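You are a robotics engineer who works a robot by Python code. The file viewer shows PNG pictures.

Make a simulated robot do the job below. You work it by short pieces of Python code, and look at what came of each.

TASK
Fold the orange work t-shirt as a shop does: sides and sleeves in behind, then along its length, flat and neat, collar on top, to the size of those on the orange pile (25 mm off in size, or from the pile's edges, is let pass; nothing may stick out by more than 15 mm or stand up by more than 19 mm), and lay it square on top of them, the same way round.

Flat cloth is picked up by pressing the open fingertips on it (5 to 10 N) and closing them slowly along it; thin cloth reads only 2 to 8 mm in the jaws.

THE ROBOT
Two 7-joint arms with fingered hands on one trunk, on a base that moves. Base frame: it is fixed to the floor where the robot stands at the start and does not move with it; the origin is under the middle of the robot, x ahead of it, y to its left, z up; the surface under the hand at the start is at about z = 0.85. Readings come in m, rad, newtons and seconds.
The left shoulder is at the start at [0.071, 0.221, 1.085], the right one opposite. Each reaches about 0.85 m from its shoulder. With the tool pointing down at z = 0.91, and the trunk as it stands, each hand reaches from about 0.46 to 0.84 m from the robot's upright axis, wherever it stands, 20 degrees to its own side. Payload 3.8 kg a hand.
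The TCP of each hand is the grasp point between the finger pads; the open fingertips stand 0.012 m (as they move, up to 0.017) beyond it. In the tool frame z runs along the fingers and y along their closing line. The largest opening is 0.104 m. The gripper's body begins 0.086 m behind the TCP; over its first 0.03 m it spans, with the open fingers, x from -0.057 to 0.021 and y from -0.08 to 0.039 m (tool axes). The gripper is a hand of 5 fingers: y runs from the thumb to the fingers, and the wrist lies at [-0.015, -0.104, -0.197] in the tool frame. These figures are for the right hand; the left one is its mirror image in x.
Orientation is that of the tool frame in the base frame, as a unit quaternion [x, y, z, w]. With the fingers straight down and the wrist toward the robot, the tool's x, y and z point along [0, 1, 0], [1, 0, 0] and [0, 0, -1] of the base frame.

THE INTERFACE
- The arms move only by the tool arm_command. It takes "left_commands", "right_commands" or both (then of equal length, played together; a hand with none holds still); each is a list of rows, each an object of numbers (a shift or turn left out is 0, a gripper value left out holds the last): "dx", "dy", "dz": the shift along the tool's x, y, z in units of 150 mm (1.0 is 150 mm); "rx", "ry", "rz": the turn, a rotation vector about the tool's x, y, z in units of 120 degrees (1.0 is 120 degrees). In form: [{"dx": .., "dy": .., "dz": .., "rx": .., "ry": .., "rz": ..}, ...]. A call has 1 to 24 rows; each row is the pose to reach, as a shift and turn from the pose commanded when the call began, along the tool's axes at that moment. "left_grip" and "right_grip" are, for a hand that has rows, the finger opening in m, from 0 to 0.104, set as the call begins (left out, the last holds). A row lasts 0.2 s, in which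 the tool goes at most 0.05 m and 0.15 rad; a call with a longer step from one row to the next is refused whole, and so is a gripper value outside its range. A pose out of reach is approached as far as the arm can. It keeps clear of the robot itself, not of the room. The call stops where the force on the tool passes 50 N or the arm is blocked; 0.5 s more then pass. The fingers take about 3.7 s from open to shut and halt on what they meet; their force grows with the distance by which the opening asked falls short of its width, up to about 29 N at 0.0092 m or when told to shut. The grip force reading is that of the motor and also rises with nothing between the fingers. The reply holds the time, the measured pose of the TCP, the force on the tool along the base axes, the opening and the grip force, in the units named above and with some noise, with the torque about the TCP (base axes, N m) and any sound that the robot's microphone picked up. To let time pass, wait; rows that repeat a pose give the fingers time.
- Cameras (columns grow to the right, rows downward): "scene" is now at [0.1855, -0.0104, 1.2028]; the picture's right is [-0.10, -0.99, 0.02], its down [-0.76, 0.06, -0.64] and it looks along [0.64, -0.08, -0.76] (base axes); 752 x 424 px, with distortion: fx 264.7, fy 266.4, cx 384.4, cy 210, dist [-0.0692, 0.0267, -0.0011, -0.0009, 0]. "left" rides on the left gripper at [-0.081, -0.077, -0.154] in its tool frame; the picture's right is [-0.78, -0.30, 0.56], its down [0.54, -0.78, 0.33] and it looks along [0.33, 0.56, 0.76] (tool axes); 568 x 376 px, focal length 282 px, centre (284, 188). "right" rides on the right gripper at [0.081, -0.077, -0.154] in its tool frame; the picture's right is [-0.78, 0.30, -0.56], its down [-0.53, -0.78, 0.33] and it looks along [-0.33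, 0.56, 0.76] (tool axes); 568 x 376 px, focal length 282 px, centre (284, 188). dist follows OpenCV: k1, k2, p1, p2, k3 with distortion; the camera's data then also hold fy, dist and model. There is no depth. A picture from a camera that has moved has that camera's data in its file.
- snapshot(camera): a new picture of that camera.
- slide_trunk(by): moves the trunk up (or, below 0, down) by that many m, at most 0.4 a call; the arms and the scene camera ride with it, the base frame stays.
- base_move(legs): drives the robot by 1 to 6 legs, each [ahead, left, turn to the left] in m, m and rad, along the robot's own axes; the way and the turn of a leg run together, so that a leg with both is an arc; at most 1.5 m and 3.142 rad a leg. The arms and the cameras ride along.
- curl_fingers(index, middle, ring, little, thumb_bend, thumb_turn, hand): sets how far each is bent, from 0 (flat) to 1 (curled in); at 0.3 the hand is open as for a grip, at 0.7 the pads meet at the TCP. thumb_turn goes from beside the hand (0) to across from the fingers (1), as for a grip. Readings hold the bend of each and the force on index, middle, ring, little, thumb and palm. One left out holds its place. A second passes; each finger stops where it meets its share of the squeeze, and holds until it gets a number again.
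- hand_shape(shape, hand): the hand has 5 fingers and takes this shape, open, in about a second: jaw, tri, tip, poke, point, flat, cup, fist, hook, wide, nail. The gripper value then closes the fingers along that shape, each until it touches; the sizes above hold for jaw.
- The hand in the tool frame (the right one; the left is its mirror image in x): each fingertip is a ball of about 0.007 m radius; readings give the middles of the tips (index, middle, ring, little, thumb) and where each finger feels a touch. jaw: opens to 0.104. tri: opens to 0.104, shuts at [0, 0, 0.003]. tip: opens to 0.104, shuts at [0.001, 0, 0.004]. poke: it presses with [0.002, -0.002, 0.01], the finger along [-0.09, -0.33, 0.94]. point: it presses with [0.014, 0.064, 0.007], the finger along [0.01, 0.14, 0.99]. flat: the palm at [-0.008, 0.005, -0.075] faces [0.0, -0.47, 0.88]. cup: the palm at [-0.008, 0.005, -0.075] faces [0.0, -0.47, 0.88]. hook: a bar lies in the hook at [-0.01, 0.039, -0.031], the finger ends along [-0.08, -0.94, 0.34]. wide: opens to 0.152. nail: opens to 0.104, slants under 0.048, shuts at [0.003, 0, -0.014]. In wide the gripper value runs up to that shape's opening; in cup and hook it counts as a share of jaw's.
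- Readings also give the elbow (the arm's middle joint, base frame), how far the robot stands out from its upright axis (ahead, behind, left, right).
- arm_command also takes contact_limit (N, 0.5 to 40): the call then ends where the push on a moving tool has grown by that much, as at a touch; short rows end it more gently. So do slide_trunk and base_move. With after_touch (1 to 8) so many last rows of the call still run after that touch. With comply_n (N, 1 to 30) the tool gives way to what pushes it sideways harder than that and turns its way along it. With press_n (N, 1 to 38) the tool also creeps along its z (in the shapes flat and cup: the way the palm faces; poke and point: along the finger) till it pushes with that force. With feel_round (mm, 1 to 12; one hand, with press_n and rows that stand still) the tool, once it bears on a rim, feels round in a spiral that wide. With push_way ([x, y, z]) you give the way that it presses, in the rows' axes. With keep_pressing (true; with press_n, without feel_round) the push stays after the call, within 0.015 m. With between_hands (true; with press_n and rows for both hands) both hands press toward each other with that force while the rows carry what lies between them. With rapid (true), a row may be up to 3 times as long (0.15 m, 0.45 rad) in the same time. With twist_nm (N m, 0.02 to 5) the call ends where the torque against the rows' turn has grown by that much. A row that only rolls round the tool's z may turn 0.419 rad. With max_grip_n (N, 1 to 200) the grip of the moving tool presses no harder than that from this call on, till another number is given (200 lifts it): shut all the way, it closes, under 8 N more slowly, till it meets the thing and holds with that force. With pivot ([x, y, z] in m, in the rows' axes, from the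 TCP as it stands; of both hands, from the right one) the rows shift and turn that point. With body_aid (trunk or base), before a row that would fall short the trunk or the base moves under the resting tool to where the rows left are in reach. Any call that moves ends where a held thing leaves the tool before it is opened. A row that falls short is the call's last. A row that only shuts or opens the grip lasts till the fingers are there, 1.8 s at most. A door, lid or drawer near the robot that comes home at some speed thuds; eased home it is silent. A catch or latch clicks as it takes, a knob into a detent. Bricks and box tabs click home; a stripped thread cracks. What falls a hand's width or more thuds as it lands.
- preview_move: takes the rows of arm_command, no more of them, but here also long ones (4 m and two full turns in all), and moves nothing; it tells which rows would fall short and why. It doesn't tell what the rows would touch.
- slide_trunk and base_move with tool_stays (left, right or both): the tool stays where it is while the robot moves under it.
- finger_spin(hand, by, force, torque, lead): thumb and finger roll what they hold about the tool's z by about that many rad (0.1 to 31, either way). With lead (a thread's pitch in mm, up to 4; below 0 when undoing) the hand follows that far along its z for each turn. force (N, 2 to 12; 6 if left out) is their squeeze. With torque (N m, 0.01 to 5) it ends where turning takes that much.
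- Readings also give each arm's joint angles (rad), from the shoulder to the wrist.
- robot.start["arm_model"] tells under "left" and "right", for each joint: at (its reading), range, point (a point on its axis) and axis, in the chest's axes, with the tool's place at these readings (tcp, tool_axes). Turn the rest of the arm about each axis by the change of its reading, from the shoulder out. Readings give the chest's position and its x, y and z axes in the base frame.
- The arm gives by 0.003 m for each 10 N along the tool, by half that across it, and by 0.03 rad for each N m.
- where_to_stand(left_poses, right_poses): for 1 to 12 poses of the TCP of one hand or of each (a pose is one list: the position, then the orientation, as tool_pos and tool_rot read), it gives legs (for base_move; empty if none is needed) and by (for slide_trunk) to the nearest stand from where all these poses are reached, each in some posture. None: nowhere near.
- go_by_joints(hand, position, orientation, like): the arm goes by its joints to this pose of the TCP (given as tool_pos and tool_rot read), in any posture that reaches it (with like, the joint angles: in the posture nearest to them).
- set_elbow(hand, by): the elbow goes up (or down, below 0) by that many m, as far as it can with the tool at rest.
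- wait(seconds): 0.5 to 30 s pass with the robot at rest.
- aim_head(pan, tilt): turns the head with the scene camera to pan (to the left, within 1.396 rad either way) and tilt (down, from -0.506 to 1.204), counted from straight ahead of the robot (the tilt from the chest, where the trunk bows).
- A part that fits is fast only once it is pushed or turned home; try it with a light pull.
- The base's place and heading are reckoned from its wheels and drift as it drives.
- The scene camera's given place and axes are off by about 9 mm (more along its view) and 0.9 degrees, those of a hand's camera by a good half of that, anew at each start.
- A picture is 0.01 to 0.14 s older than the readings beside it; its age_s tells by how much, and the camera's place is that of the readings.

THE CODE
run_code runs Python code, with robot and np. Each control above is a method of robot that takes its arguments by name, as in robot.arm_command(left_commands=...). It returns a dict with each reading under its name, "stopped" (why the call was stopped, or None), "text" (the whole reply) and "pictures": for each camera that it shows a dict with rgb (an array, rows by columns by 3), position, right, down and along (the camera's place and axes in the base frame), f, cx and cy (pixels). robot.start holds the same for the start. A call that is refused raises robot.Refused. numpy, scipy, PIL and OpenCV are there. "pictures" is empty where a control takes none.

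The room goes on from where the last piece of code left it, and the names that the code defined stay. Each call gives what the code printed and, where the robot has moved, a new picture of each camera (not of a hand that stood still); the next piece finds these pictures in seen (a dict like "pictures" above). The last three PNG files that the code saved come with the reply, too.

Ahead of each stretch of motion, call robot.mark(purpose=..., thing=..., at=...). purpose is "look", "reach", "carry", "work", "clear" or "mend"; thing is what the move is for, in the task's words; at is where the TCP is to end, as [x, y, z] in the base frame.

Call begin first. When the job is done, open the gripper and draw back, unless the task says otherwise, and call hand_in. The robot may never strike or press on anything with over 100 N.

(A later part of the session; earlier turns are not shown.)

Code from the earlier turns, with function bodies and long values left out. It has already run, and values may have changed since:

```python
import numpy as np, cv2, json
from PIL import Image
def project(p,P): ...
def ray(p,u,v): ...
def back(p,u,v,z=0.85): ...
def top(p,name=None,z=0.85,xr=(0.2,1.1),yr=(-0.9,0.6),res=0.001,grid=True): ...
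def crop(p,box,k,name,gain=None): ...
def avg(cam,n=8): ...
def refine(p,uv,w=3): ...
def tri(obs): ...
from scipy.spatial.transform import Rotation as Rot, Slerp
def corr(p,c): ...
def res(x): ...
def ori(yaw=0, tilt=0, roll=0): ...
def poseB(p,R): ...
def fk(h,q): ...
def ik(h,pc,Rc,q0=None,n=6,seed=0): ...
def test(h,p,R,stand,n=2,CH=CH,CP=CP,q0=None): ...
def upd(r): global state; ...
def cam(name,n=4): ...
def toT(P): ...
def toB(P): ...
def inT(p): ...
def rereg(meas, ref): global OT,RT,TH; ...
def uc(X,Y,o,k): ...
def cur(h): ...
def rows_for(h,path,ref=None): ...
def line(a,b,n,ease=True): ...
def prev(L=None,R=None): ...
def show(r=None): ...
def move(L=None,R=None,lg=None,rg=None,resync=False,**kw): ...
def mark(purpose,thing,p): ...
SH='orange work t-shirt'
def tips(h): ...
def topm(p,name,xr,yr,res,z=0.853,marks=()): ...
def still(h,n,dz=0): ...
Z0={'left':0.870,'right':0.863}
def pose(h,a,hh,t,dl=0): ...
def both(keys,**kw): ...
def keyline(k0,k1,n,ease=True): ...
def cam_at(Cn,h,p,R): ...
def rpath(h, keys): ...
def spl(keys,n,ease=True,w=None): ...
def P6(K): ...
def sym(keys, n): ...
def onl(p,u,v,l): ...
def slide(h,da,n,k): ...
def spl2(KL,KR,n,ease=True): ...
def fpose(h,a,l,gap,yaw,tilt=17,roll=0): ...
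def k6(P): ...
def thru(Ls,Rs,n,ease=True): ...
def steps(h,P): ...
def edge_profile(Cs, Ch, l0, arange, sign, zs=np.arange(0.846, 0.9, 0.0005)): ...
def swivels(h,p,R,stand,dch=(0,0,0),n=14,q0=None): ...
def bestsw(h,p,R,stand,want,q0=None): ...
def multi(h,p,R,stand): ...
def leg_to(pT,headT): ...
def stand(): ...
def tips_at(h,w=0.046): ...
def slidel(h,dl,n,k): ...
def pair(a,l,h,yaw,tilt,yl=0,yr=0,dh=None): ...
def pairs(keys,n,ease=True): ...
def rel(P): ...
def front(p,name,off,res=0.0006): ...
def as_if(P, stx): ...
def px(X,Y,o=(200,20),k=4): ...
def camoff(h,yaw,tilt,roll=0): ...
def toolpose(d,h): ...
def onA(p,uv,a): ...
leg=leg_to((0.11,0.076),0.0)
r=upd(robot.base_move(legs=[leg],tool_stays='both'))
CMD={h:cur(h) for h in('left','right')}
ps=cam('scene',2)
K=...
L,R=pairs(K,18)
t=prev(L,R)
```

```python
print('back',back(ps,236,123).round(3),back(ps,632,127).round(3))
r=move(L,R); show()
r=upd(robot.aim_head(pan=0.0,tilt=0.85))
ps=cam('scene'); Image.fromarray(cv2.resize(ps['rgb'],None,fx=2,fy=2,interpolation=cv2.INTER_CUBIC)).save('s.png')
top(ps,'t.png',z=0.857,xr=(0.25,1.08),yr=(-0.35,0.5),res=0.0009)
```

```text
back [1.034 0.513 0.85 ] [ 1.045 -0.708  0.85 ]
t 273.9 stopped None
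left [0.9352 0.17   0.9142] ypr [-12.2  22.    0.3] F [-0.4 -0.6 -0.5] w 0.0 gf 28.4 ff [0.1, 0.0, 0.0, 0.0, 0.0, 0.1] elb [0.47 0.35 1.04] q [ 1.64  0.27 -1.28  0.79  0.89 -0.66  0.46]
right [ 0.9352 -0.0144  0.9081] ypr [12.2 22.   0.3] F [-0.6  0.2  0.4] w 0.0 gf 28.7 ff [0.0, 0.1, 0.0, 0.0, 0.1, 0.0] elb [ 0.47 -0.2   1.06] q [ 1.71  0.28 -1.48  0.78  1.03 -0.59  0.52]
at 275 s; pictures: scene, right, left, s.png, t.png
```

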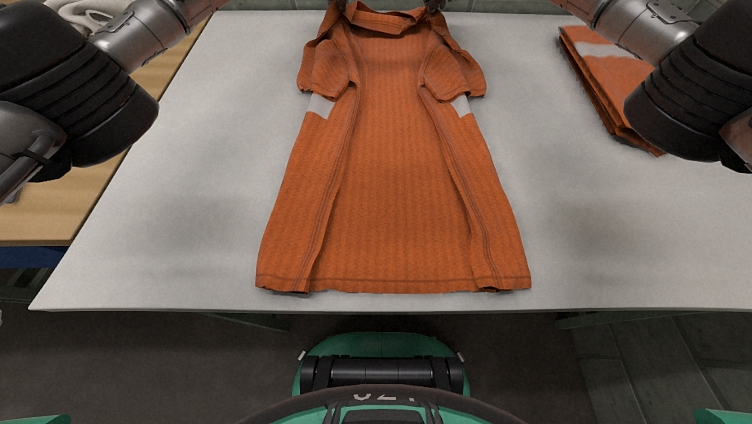

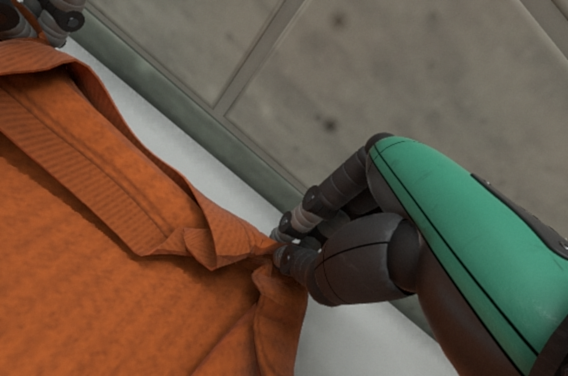

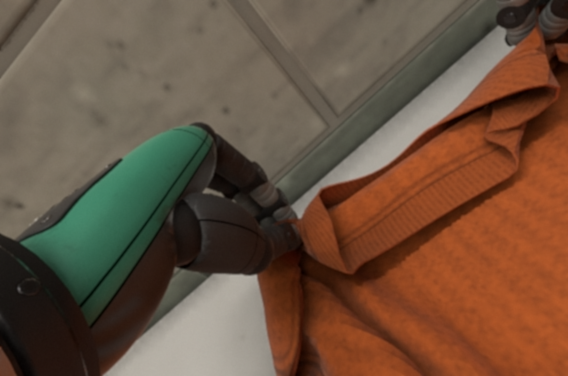

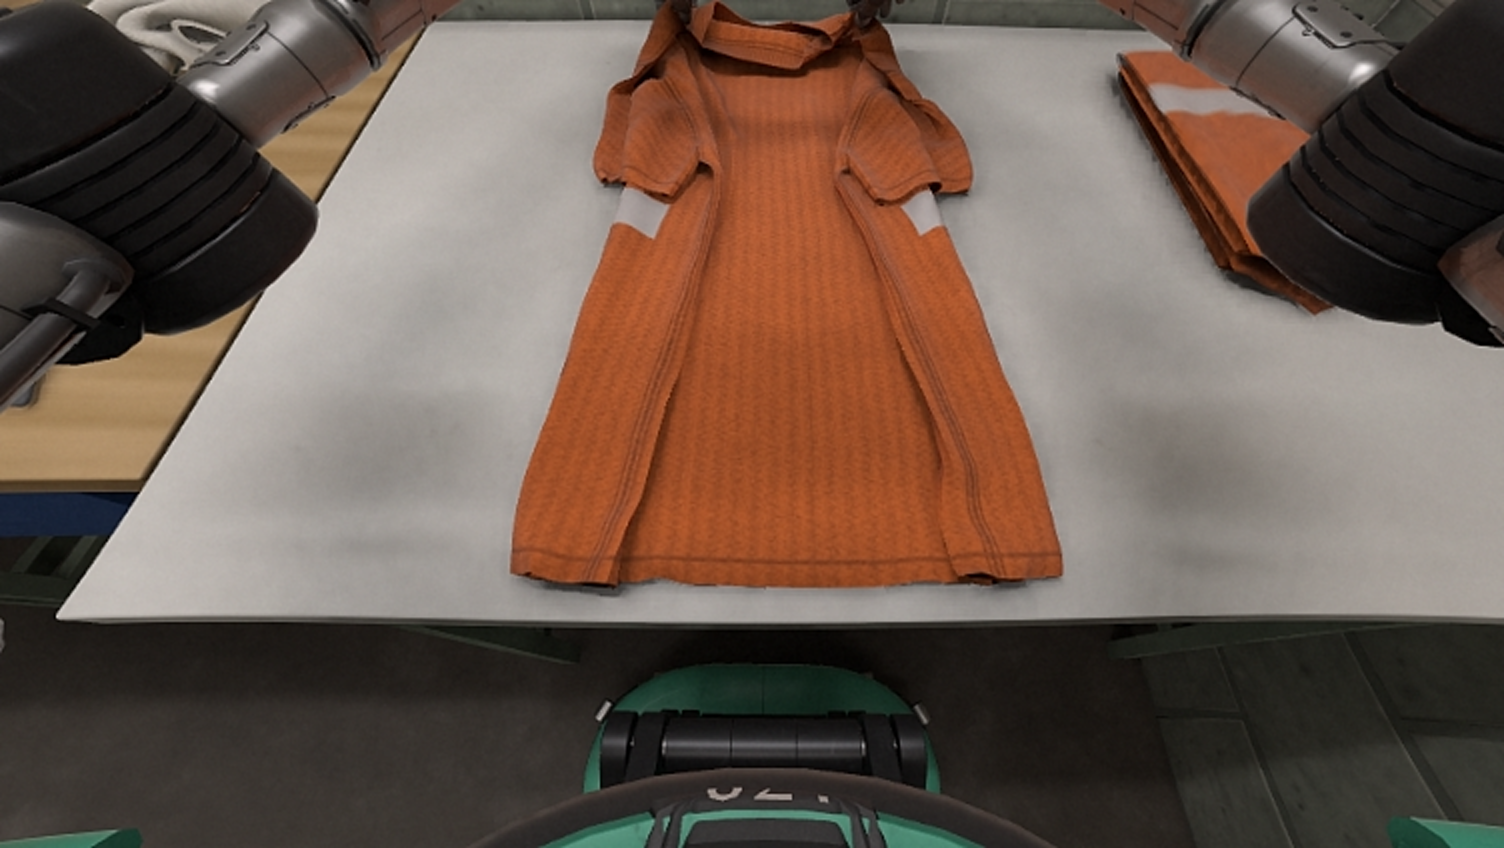

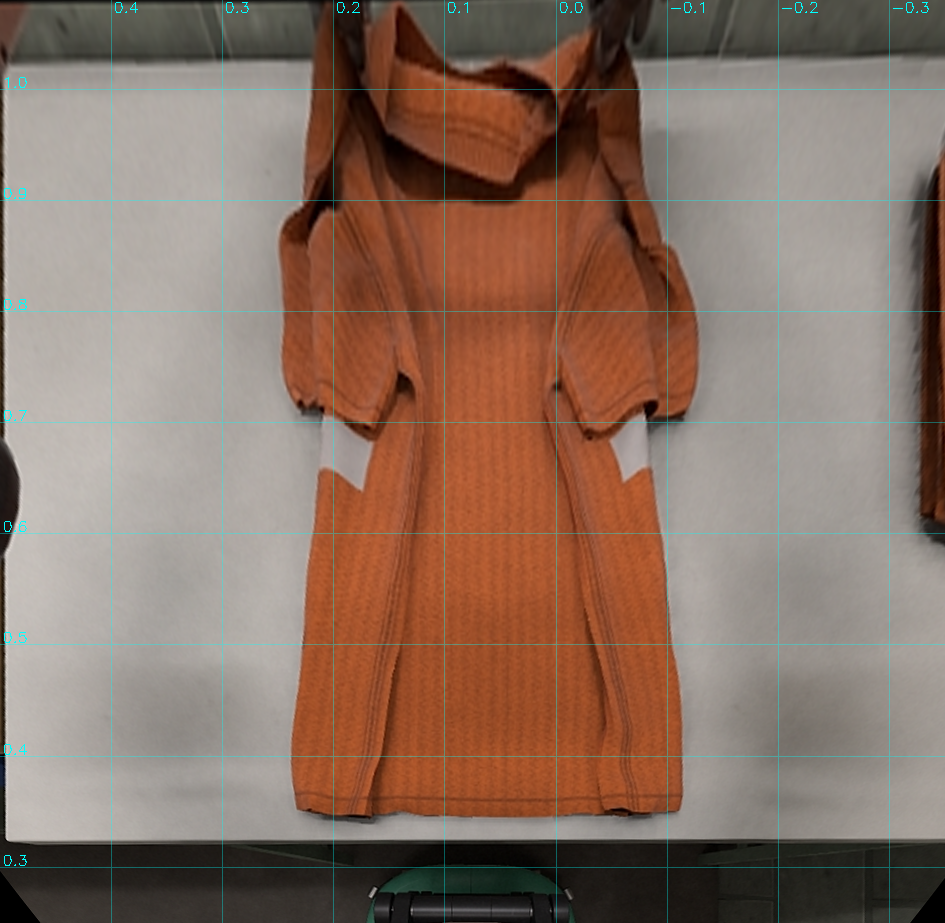

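```python
mark('clear',SH,(0.93,0.078,0.98))
l0,r0=pair(0.937,0.078,0.025,0,18,-12,12,0.093)
L,R=thru([l0],[r0],3); r=move(L,R)
r=move(still('left',5),still('right',5),lg=0.04,rg=0.04)
l1,r1=pair(0.948,0.078,0.055,0,20,-12,12,0.098); l2,r2=pair(0.92,0.075,0.115,0,18,-12,12,0.115)
HL=(np.array([0.74,0.25,0.87+0.11]),ori(-15,0)); HR=(np.array([0.74,-0.125,0.863+0.11]),ori(15,0))
L,R=thru([l1,l2,HL],[r1,r2,HR],15); print(steps('left',L),steps('right',R)); t=prev(L,R); print(t[:30])
mark('reach',SH+' sleeve',(0.74,0.25,0.87))
r=move(L,R); show()
ps=cam('scene'); pl=cam('left'); pr=cam('right')
crop(ps,(260,0,520,150),5,'s.png',gain=1.2)
ims=[top(p,None,z=0.86,xr=(0.6,1.08),yr=(-0.2,0.32),res=0.001) for p in (pl,pr,ps)]
Image.fromarray(np.hstack(ims)).save('t.png')
```

```text
(np.float64(0.025), 0.041) (np.float64(0.026), 0.041)
every row is in reach
left fin
t 283.2 stopped None
left [0.74   0.2499 0.9803] ypr [-15.1  -0.1   0.2] F [-0.1 -0.4 -0.6] w 0.0411 gf 0.2 ff [0.1, 0.0, 0.0, 0.0, 0.1, 0.0] elb [0.4  0.49 1.08] q [ 1.72  0.81 -1.21  1.61  1.22 -1.32  0.51]
right [ 0.7399 -0.1254  0.9731] ypr [15.   0.  -0.2] F [ 0.1 -0.1  0.3] w 0.0405 gf 0.1 ff [0.0, 0.0, 0.0, 0.1, 0.1, 0.0] elb [ 0.38 -0.36  1.11] q [ 1.9   0.91 -1.46  1.62  1.35 -1.18  0.48]
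at 283 s; pictures: scene, right, left, s.png, t.png
```

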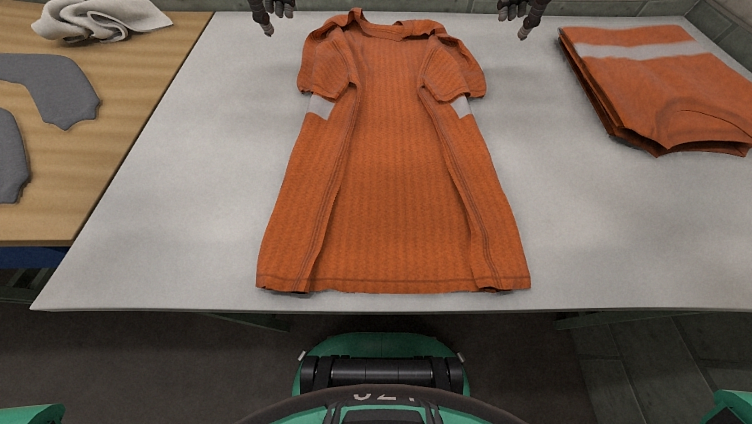

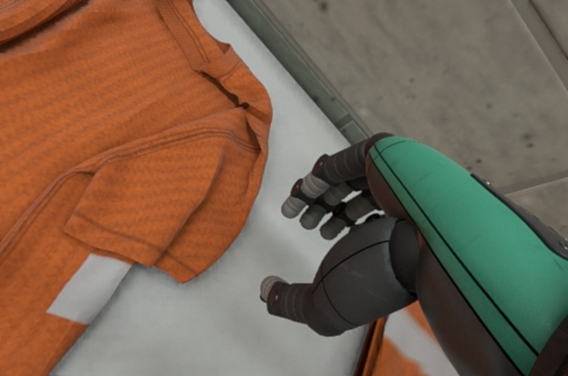

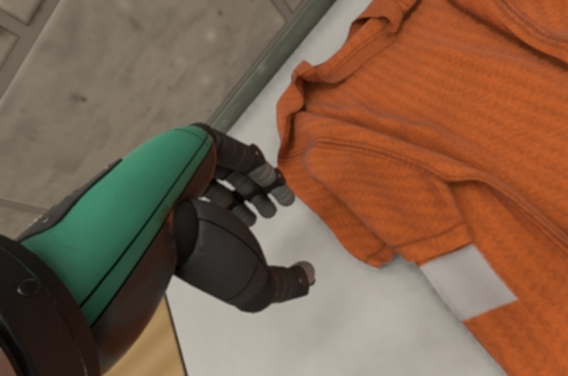

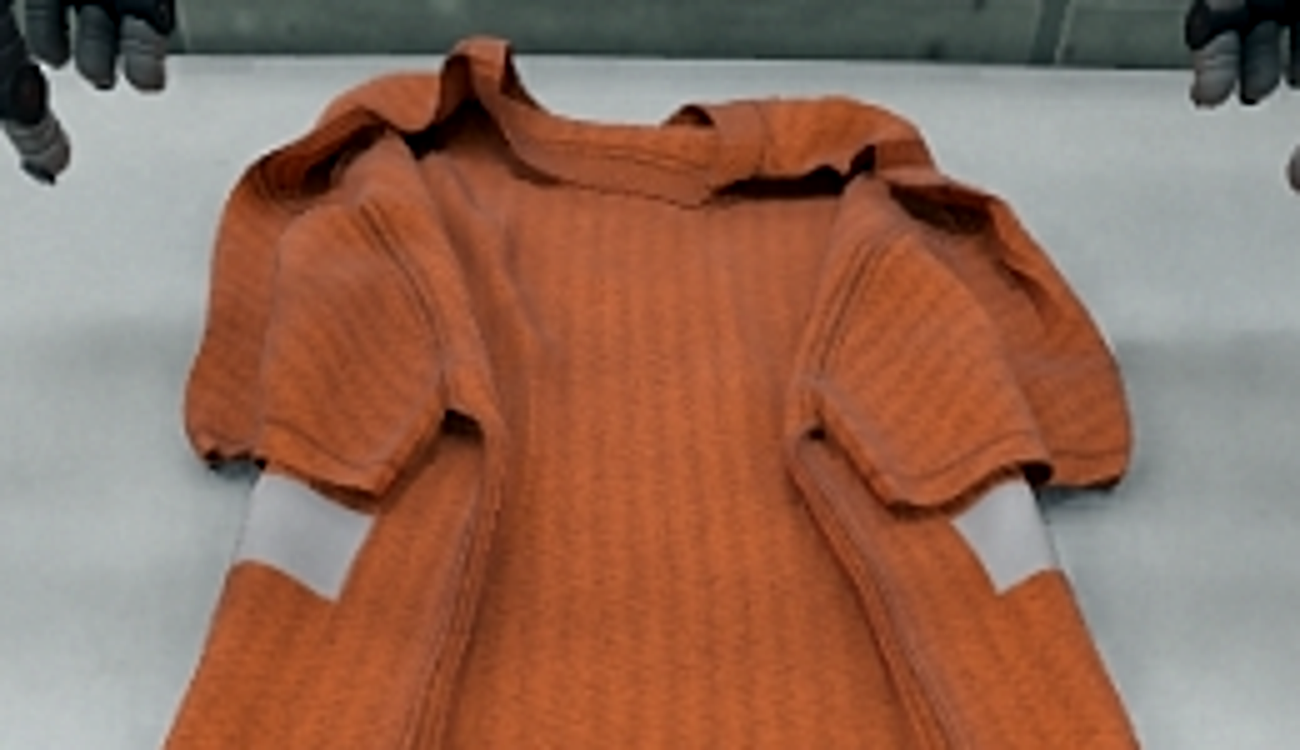

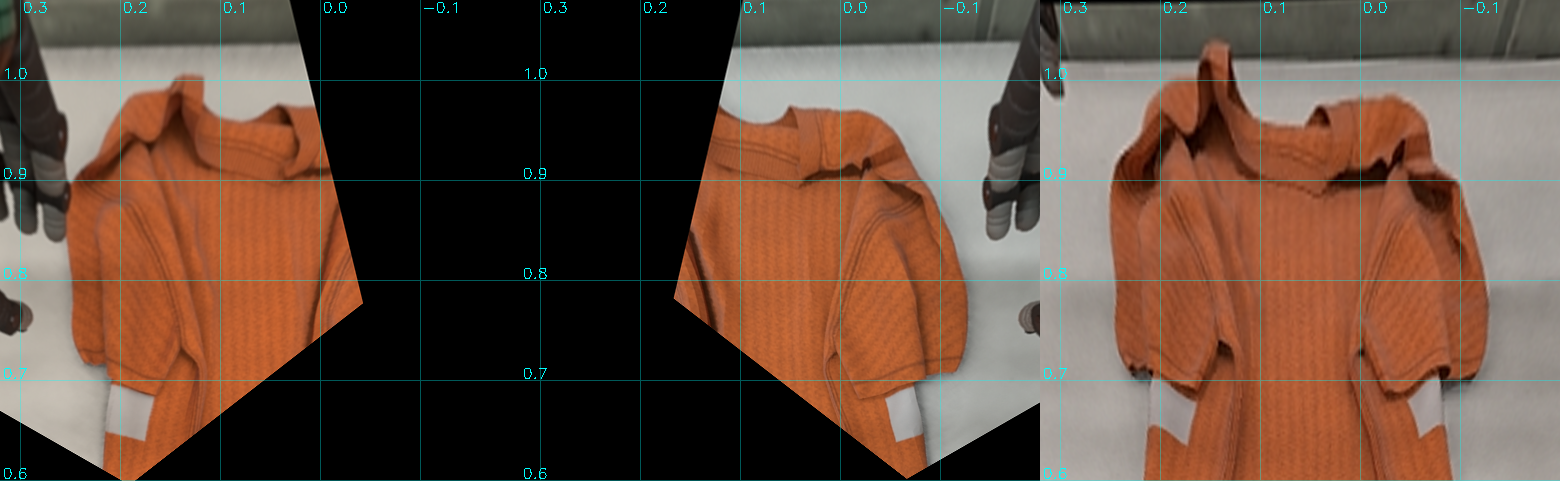

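```python
def sym(a,y,h,yaw,tilt,lc=0.069,roll=0): return (np.array([a,lc+y,Z0['left']+h]),ori(-yaw,tilt,-roll)),(np.array([a,lc-y,Z0['right']+h]),ori(yaw,tilt,roll))
def symthru(keys,n,lc=0.069):
    Q=[sym(*k,lc=lc) for k in keys]; return thru([q[0] for q in Q],[q[1] for q in Q],n)
mark('work',SH+' collar',(0.985,0.069,0.87))
L,R=symthru([(0.79,0.11,0.085,21,14),(0.845,0.06,0.05,24,26),(0.858,0.056,0.016,24,28)],13); print(steps('left',L),steps('right',R),prev(L,R)[:30])
L2,R2=zip(*[sym(0.985,0.10,0.006,14,34)]); print(prev(list(L2),list(R2))[:200])
r=move(L,R,lg=0.012,rg=0.012); show()
for h in('left','right'): print(h,tips(h).round(3))
```

```text
(np.float64(0.022), 0.061) (np.float64(0.022), 0.061) every row is in reach
left fin
left hand would fall short: row 1 (row 1: the arm is stretched; short by 0.007 m and 0.017 rad; the last pose is in reach with the trunk moved by -0.1 m; with body_aid the robot looks for a place from
t 286.3 stopped None
left [0.8579 0.1246 0.8852] ypr [-24.2  28.    0.1] F [ 0.1 -0.1 -0.1] w 0.0108 gf 0.0 ff [0.0, 0.1, 0.0, 0.0, 0.1, 0.0] elb [0.44 0.42 1.  ] q [ 1.46  0.52 -1.27  1.32  0.69 -0.59  0.64]
right [0.8583 0.0132 0.8788] ypr [24.2 28.  -0.2] F [-1.1  0.2  0.5] w 0.0123 gf 0.0 ff [0.1, 0.0, 0.0, 0.0, 0.1, 0.2] elb [ 0.44 -0.28  1.03] q [ 1.59  0.58 -1.49  1.33  0.73 -0.49  0.77]
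left [[0.868 0.114 0.888]
 [0.875 0.129 0.887]
 [0.879 0.144 0.892]
 [0.884 0.16  0.904]
 [0.848 0.129 0.876]]
right [[ 0.868  0.024  0.881]
 [ 0.875  0.008  0.881]
 [ 0.881 -0.007  0.886]
 [ 0.884 -0.023  0.897]
 [ 0.848  0.009  0.869]]
at 286 s; pictures: scene, right, left
```

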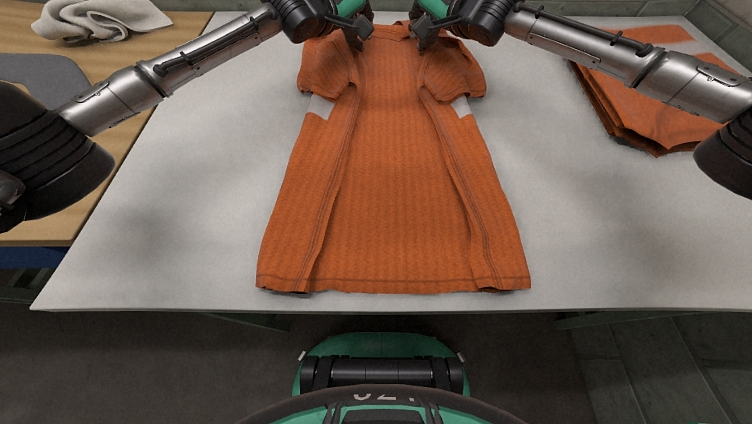

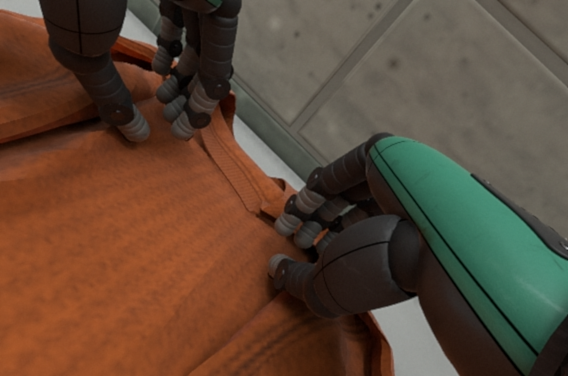

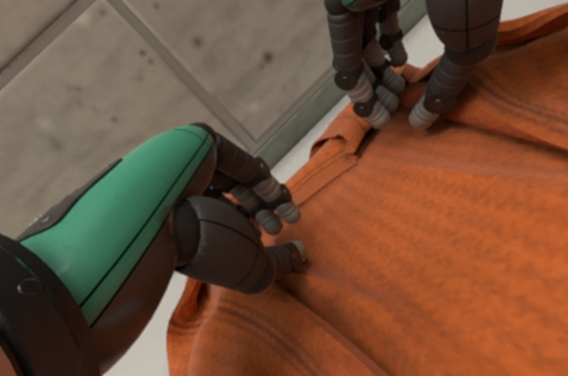

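```python
L,R=symthru([(0.868,0.057,0.006,24,26)],4)
r=move(L,R,lg=0.0,rg=0.0,contact_limit=3); show()
for h in('left','right'): print(h,tips(h).round(3))
L,R=symthru([(0.92,0.072,0.006,19,30),(0.978,0.098,0.008,8,36)],12); print(steps('left',L),steps('right',R)); t=prev(L,R); print(t[:250])
```

```text
t 287.6 stopped None
left [0.8684 0.1264 0.8754] ypr [-24.3  26.2   0.2] F [ 0.1 -0.2 -0.4] w 0.0 gf 28.8 ff [0.0, 0.0, 0.0, 0.1, 0.0, 0.0] elb [0.44 0.41 1.01] q [ 1.48  0.48 -1.29  1.24  0.76 -0.58  0.56]
right [0.8679 0.0114 0.8681] ypr [24.1 26.2  0.1] F [-0.8  0.   0.8] w 0.0 gf 28.5 ff [0.0, 0.0, 0.0, 0.1, 0.0, 0.0] elb [ 0.44 -0.27  1.04] q [ 1.61  0.54 -1.52  1.24  0.83 -0.46  0.69]
left [[0.871 0.118 0.874]
 [0.876 0.136 0.874]
 [0.88  0.152 0.875]
 [0.882 0.167 0.887]
 [0.871 0.127 0.874]]
right [[ 0.869  0.02   0.866]
 [ 0.875  0.003  0.866]
 [ 0.88  -0.014  0.869]
 [ 0.882 -0.03   0.88 ]
 [ 0.869  0.01   0.867]]
(np.float64(0.012), 0.038) (np.float64(0.012), 0.038)
every row is in reach
left fingertips at the last pose, as now bent (base frame): [[0.973, -0.198, 0.875], [0.983, -0.182, 0.877], [0.988, -0.167, 0.878], [0.989, -0.151, 0.888], [0.978, -0.19, 0.879]]
right fingertips at the last pose, as now bent (
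at 288 s; pictures: scene, right, left
```

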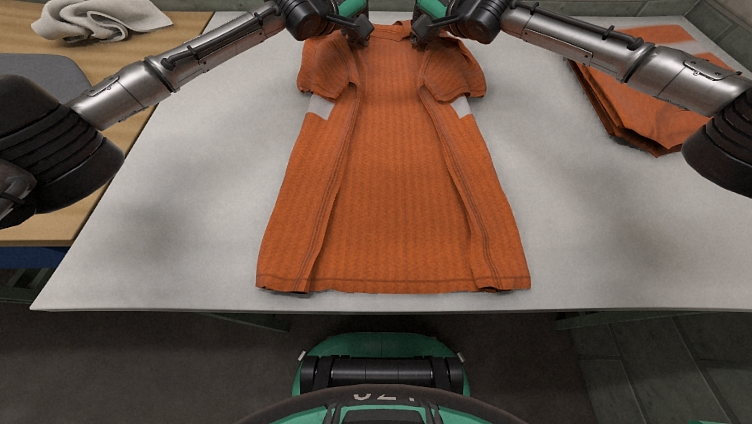

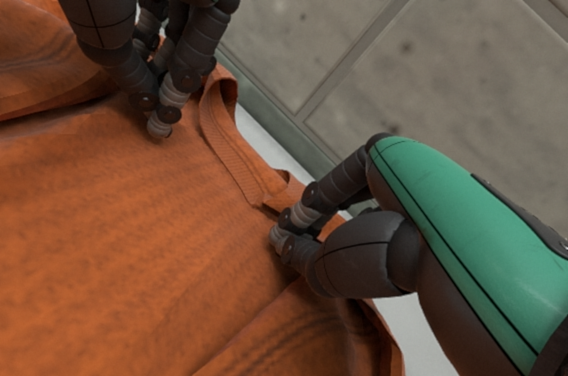

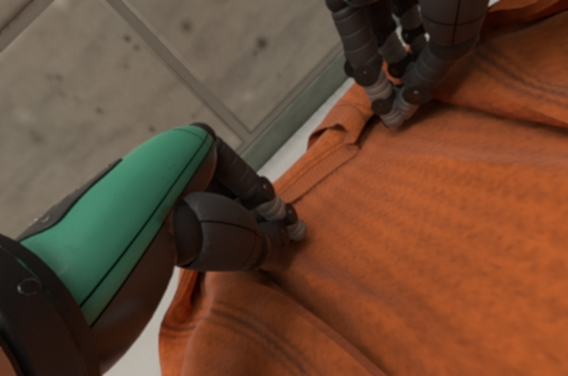

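```python
L,R=symthru([(0.885,0.06,0.003,23,27),(0.925,0.073,0.003,19,30),(0.978,0.098,0.005,8,36)],12)
r=move(L,R); show()
mark('reach',SH+' sleeve',(0.75,0.24,0.87))
Q=[sym(0.978,0.10,0.04,8,36),sym(0.93,0.13,0.09,8,26)]
HL=(np.array([0.755,0.237,0.87+0.07]),ori(0,0)); HR=(np.array([0.755,-0.108,0.863+0.07]),ori(0,0))
L,R=thru([q[0] for q in Q]+[HL],[q[1] for q in Q]+[HR],14); print(steps('left',L),steps('right',R)); t=prev(L,R); print(t[:100])
r=move(L,R,lg=0.046,rg=0.046); show()
ps=cam('scene'); pl=cam('left'); pr=cam('right')
crop(ps,(260,0,520,150),5,'s.png',gain=1.2)
ims=[top(p,None,z=0.856,xr=(0.6,1.08),yr=(-0.2,0.32),res=0.001) for p in (pl,pr,ps)]
Image.fromarray(np.hstack(ims)).save('t.png')
```

```text
t 293.1 stopped None
left [0.9778 0.1671 0.8749] ypr [-8.  35.8 -0.1] F [-0.2 -0.6 -0.7] w 0.0 gf 28.9 ff [0.0, 0.1, 0.1, 0.0, 0.0, 0.0] elb [0.47 0.3  1.01] q [ 1.52  0.09 -1.17  0.48  0.38 -0.3   0.78]
right [ 0.978  -0.0294  0.8681] ypr [ 8.  36.  -0.1] F [-1.  -0.3  0.6] w 0.0 gf 29.1 ff [0.1, 0.1, 0.1, 0.1, 0.1, 0.0] elb [ 0.47 -0.16  1.02] q [ 1.55  0.14 -1.35  0.5   0.45 -0.26  0.88]
(np.float64(0.028), 0.073) (np.float64(0.028), 0.073)
every row is in reach
left fingertips at the last pose, as now bent (base frame): [[0.789, -0.052, 0
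t 296.8 stopped None
left [0.755  0.2371 0.9394] ypr [-0.1 -0.1 -0.1] F [ 0.3 -0.2 -0.4] w 0.0447 gf 0.1 ff [0.0, 0.0, 0.0, 0.0, 0.0, 0.1] elb [0.42 0.47 1.05] q [ 1.6   0.71 -1.16  1.6   0.96 -1.42  0.81]
right [ 0.7551 -0.1081  0.933 ] ypr [-0.1  0.1 -0.1] F [ 0.5 -0.2  0.3] w 0.045 gf 0.1 ff [0.0, 0.1, 0.0, 0.1, 0.1, 0.1] elb [ 0.4  -0.33  1.08] q [ 1.76  0.81 -1.39  1.62  1.08 -1.28  0.83]
at 297 s; pictures: scene, right, left, s.png, t.png
```

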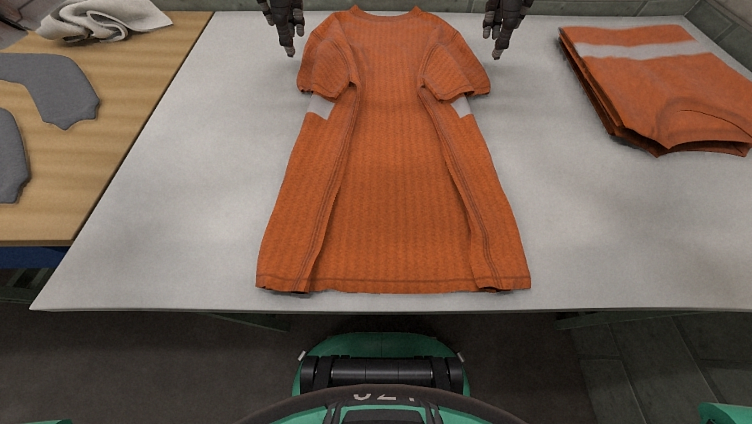

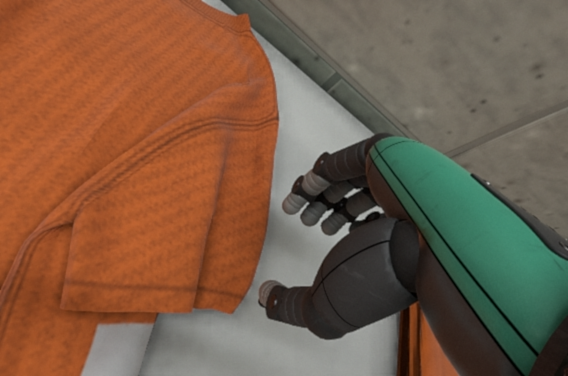

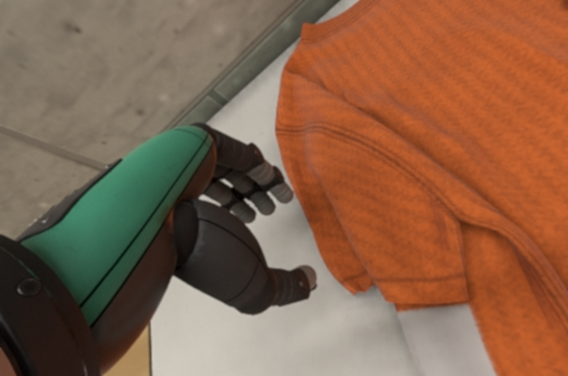

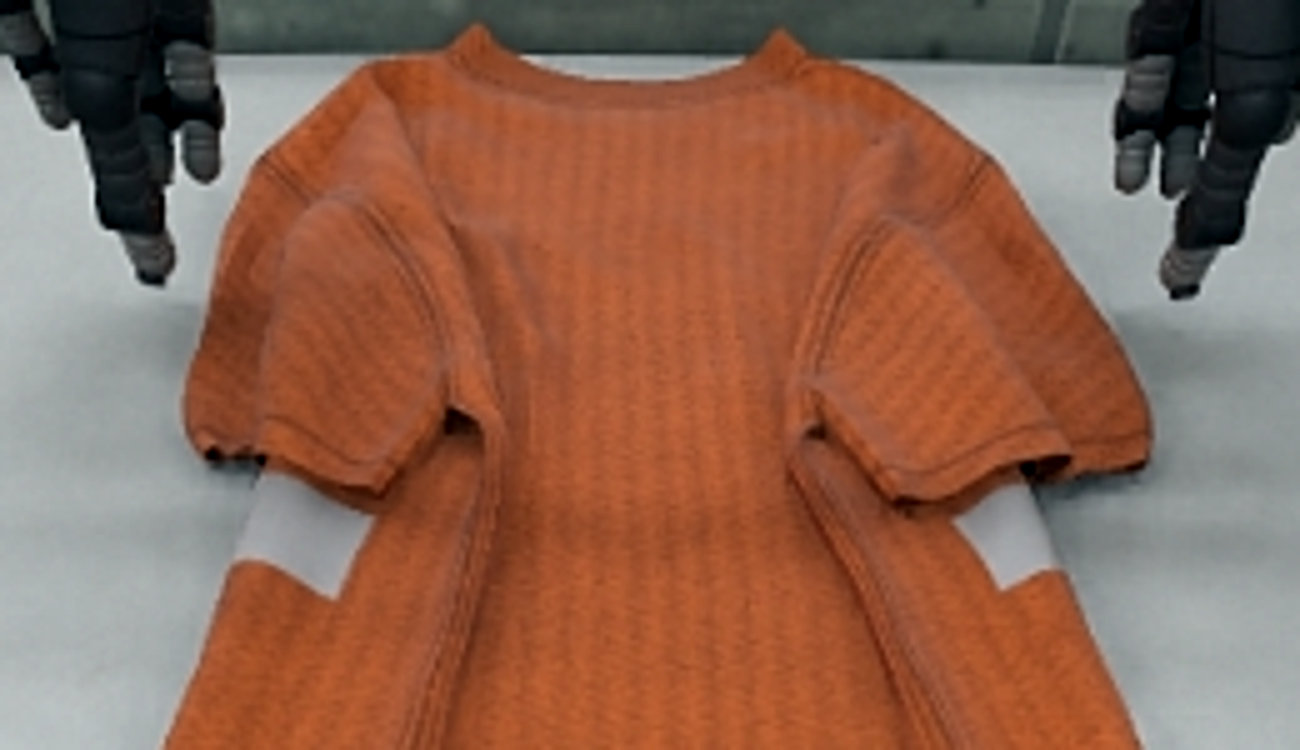

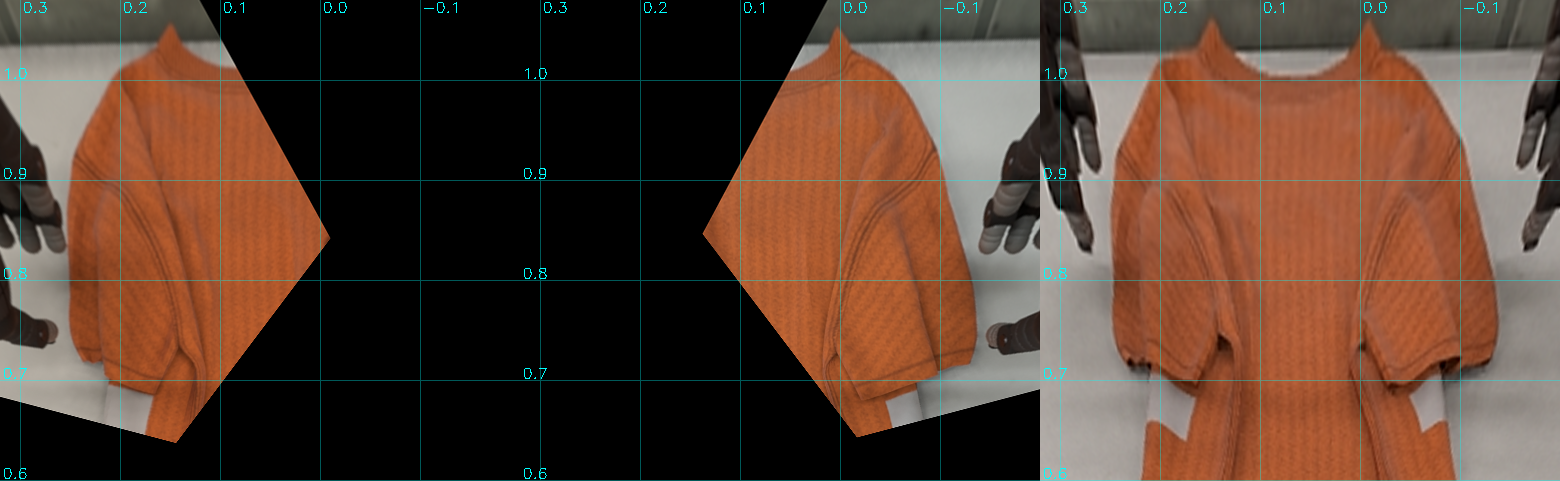

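```python
PL=(np.array([0.760,0.238,Z0['left']+0.004]),ori(0,1.2)); PR=(np.array([0.758,-0.117,Z0['right']+0.004]),ori(0,1.2))
L,R=thru([PL],[PR],6); r=move(L,R); show()
r=move(still('left',4),still('right',4),press_n=7,resync=True); show()
pa=cam('left',1); pb=cam('right',1)
r=move(still('left',10),still('right',10),lg=0.0,rg=0.0,press_n=7,resync=True); show()
pl=cam('left',1); pr=cam('right',1)
Image.fromarray(np.vstack([np.hstack([pa['rgb'][130:376,160:460],pb['rgb'][130:376,110:410]]),np.hstack([pl['rgb'][130:376,160:460],pr['rgb'][130:376,110:410]])])).resize((1200,984),Image.BICUBIC).save('h.png')
def ori2(yaw,pitch,tilt=0): return Rot.from_euler('y',-pitch,degrees=True)*ori(yaw,tilt)
for y,p_ in [(-75,35),(-60,30),(-90,40)]:
    print(y,p_,prev([(np.array([0.885,0.027,0.895]),ori2(y,p_))])[:160])
```

```text
t 298.5 stopped None
left [0.7607 0.2381 0.8745] ypr [0.1 1.3 0.1] F [ 0.1 -0.3 -0.2] w 0.0447 gf 0.0 ff [0.1, 0.0, 0.0, 0.0, 0.0, 0.1] elb [0.41 0.47 1.02] q [ 1.5   0.73 -1.22  1.62  0.86 -1.28  0.87]
right [ 0.7582 -0.1169  0.8673] ypr [-0.1  1.  -0.1] F [0.2 0.2 0.2] w 0.045 gf 0.1 ff [0.0, 0.0, 0.0, 0.0, 0.1, 0.0] elb [ 0.4  -0.34  1.06] q [ 1.66  0.84 -1.45  1.63  0.99 -1.14  0.88]
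t 299.5 stopped None
left [0.7593 0.2376 0.8692] ypr [ 0.1  1.4 -0.2] F [ 0.6 -0.5  7.3] w 0.045 gf 0.1 ff [0.0, 0.0, 0.1, 0.0, 0.1, 0.1] elb [0.41 0.47 1.02] q [ 1.49  0.73 -1.22  1.61  0.85 -1.27  0.87]
right [ 0.7576 -0.1173  0.8628] ypr [-0.1  1.   0. ] F [0.1 0.  7.4] w 0.0453 gf 0.0 ff [0.0, 0.0, 0.0, 0.1, 0.0, 0.0] elb [ 0.4  -0.34  1.05] q [ 1.65  0.84 -1.45  1.62  0.98 -1.13  0.88]
t 303.7 stopped None
left [0.7597 0.2377 0.8697] ypr [ 0.1  1.6 -0.1] F [-0.9 -0.4  6.7] w 0.0 gf 28.5 ff [0.0, 0.0, 0.0, 0.0, 0.0, 0.0] elb [0.41 0.47 1.02] q [ 1.49  0.73 -1.22  1.61  0.85 -1.27  0.87]
right [ 0.7576 -0.1169  0.8626] ypr [-0.1  1.2 -0. ] F [-1.  -0.2  6.6] w 0.0 gf 29.1 ff [0.1, 0.0, 0.0, 0.0, 0.0, 0.0] elb [ 0.4  -0.34  1.05] q [ 1.65  0.84 -1.45  1.62  0.98 -1.13  0.89]
-75 35 every row is in reach
left fingertips at the last pose, as now bent (base frame): [[0.834, -0.292, 0.881], [0.851, -0.291, 0.891], [0.86, -0.29, 0.902], [0.865,
-60 30 every row is in reach
left fingertips at the last pose, as now bent (base frame): [[0.834, -0.293, 0.882], [0.851, -0.287, 0.889], [0.861, -0.284, 0.899], [0.86
-90 40 every row is in reach
left fingertips at the last pose, as now bent (base frame): [[0.835, -0.29, 0.88], [0.849, -0.294, 0.893], [0.857, -0.297, 0.905], [0.859,
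at 304 s; pictures: scene, right, left, h.png
```

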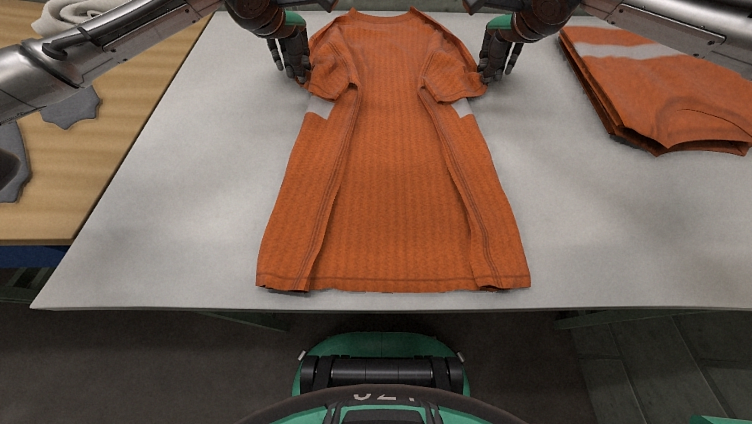

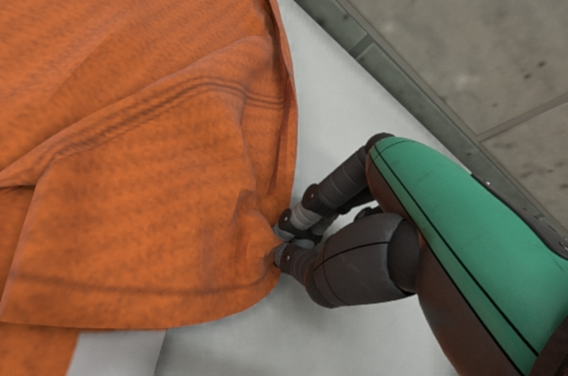

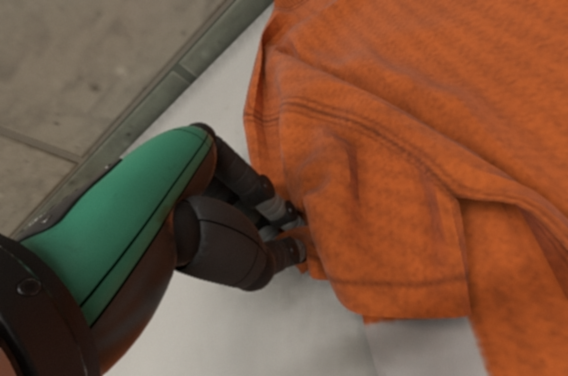

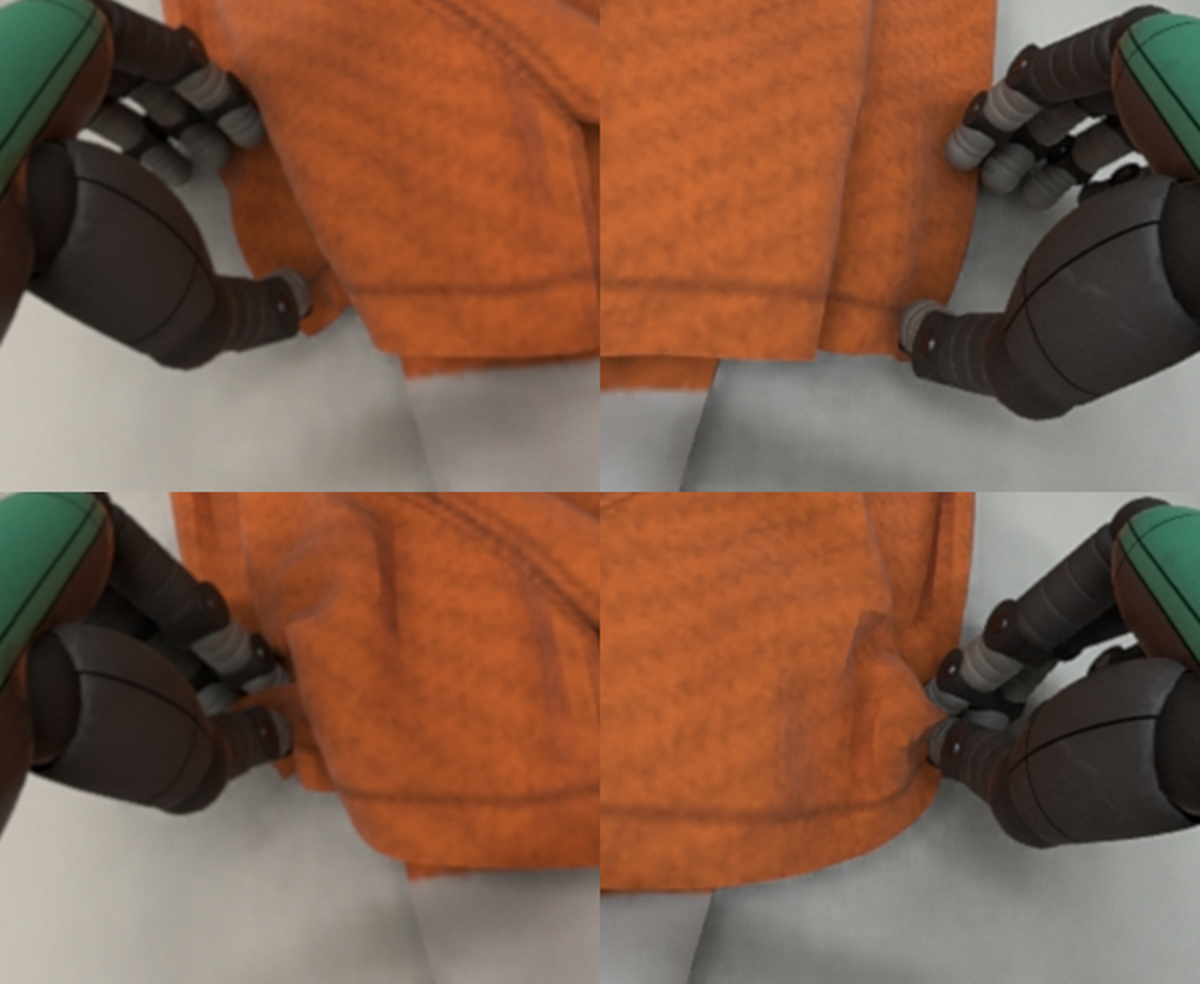

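```python
mark('work',SH+' sleeves',(0.88,0.385,0.9))
lc=0.072
l1=(CMD['left'][0]+[0.012,0.008,0.025],ori(-2,4)); r1=(CMD['right'][0]+[0.012,-0.008,0.025],ori(2,4))
Q=[sym(0.815,0.25,0.045,6,14,lc),sym(0.878,0.308,0.025,8,26,lc)]
L,R=thru([l1]+[q[0] for q in Q],[r1]+[q[1] for q in Q],16); print(steps('left',L),steps('right',R)); t=prev(L,R); print(t[:200])
if t.startswith('every'):
    r=move(L,R); show()
    ps=cam('scene'); top(ps,'t.png',z=0.857,xr=(0.28,1.08),yr=(-0.38,0.5),res=0.0009)
```

```text
(np.float64(0.019), 0.037) (np.float64(0.015), 0.036)
every row is in reach
left fingertips at the last pose, as now bent (base frame): [[0.958, 0.036, 0.886], [0.965, 0.053, 0.885], [0.971, 0.067, 0.888], [0.974, 0.081, 0.901], [0.948, 0.048, 0.88]]
rig
t 307.4 stopped None
left [0.8794 0.38   0.8884] ypr [-8.  25.7  0.1] F [-0.2 -0.4 -0.5] w 0.0 gf 29.0 ff [0.0, 0.0, 0.0, 0.1, 0.0, 0.0] elb [0.38 0.5  1.01] q [ 1.4   0.84 -1.12  1.24  0.95 -0.56  0.37]
right [ 0.8787 -0.2365  0.8825] ypr [ 8.1 25.7 -0.3] F [-0.9 -0.   0.5] w 0.0 gf 28.7 ff [0.0, 0.0, 0.1, 0.0, 0.1, 0.1] elb [ 0.38 -0.35  1.03] q [ 1.53  0.88 -1.36  1.22  1.05 -0.46  0.4 ]
at 308 s; pictures: scene, right, left, t.png
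```

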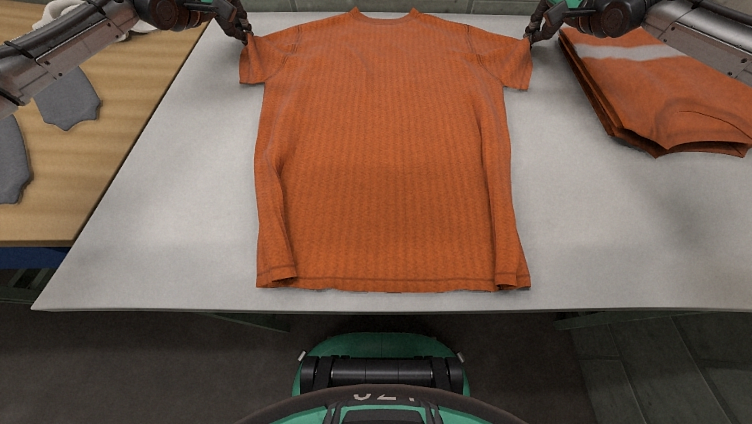

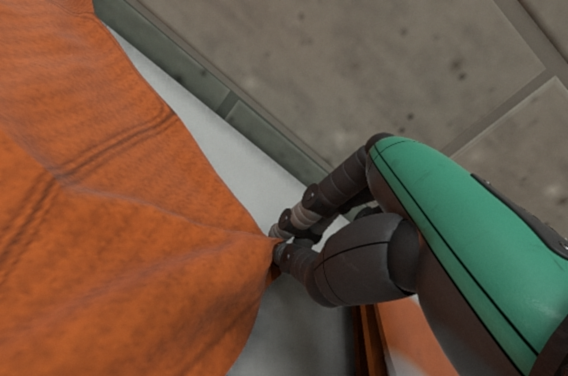

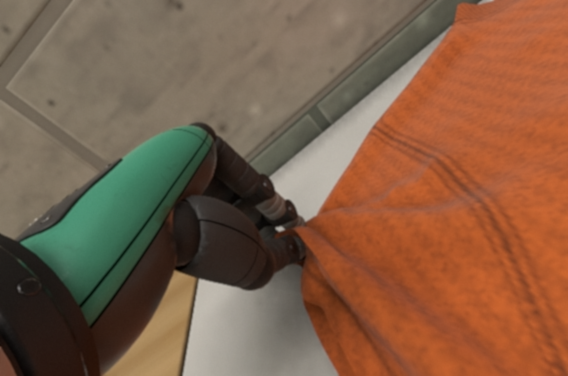

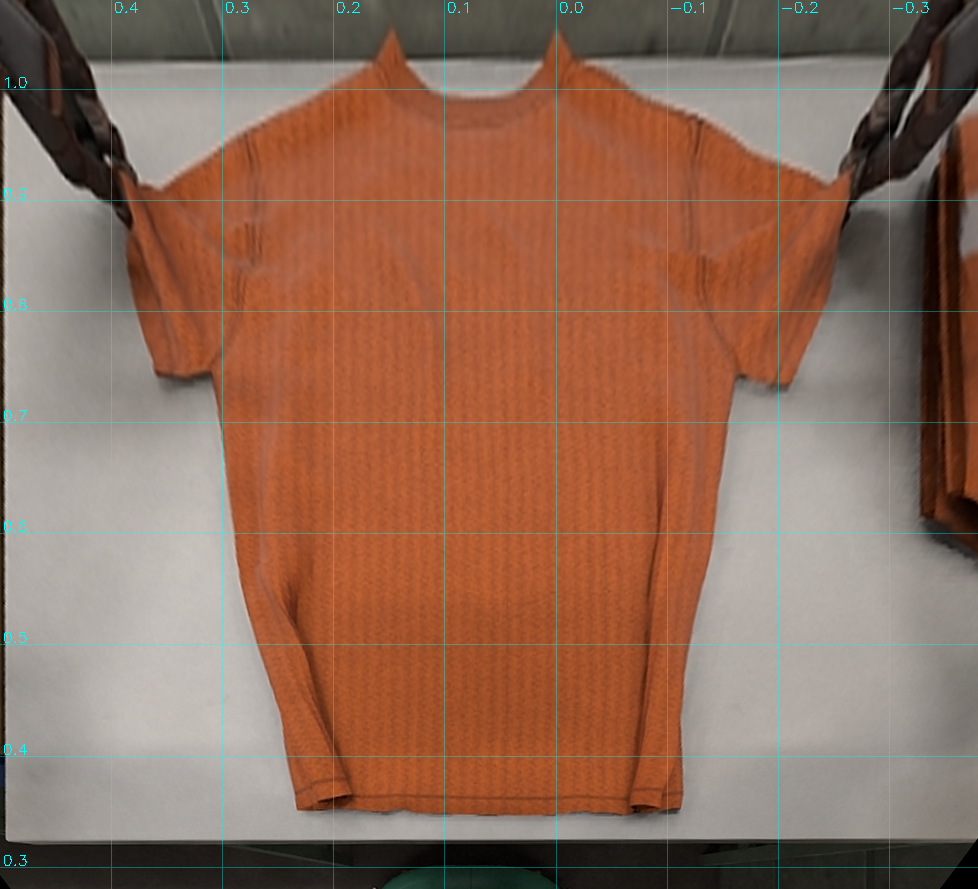

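```python
C_spread=ps
mark('work',SH+' left sleeve',(0.878,0.035,0.9))
z=Z0['left']
Ls=[(np.array([0.878,0.345,z+0.095]),ori2(-18,28)),(np.array([0.878,0.255,z+0.16]),ori2(-35,32)),(np.array([0.878,0.15,z+0.16]),ori2(-52,35)),(np.array([0.878,0.065,z+0.10]),ori2(-65,35)),(np.array([0.878,0.035,z+0.03]),ori2(-72,35))]
L=thru(Ls,[CMD['right']]*len(Ls),22)[0]; print(steps('left',L)); t=prev(L); print(t[:200])
if t.startswith('every'):
    r=move(L); show()
    ps=cam('scene'); top(ps,'t.png',z=0.86,xr=(0.28,1.08),yr=(-0.38,0.5),res=0.0009)
```

```text
(np.float64(0.028), 0.08)
every row is in reach
left fingertips at the last pose, as now bent (base frame): [[0.828, -0.283, 0.893], [0.846, -0.279, 0.904], [0.855, -0.278, 0.915], [0.861, -0.278, 0.934], [0.835, -0.269, 0.896
t 312.5 stopped None
left [0.8767 0.0347 0.9003] ypr [-75.3  10.4  33.6] F [-0.1 -0.4 -0.6] w 0.0 gf 29.1 ff [0.0, 0.1, 0.0, 0.0, 0.0, 0.0] elb [0.47 0.32 1.03] q [ 1.6   0.15 -1.25  0.84  1.39 -0.67 -0.89]
right [ 0.8786 -0.2363  0.883 ] ypr [ 8.1 25.8 -0.3] F [-0.7  0.1  0.5] w 0.0 gf 28.5 ff [0.0, 0.0, 0.1, 0.0, 0.1, 0.1] elb [ 0.38 -0.35  1.04] q [ 1.56  0.89 -1.4   1.22  1.06 -0.45  0.42]
at 313 s; pictures: scene, left, t.png
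```

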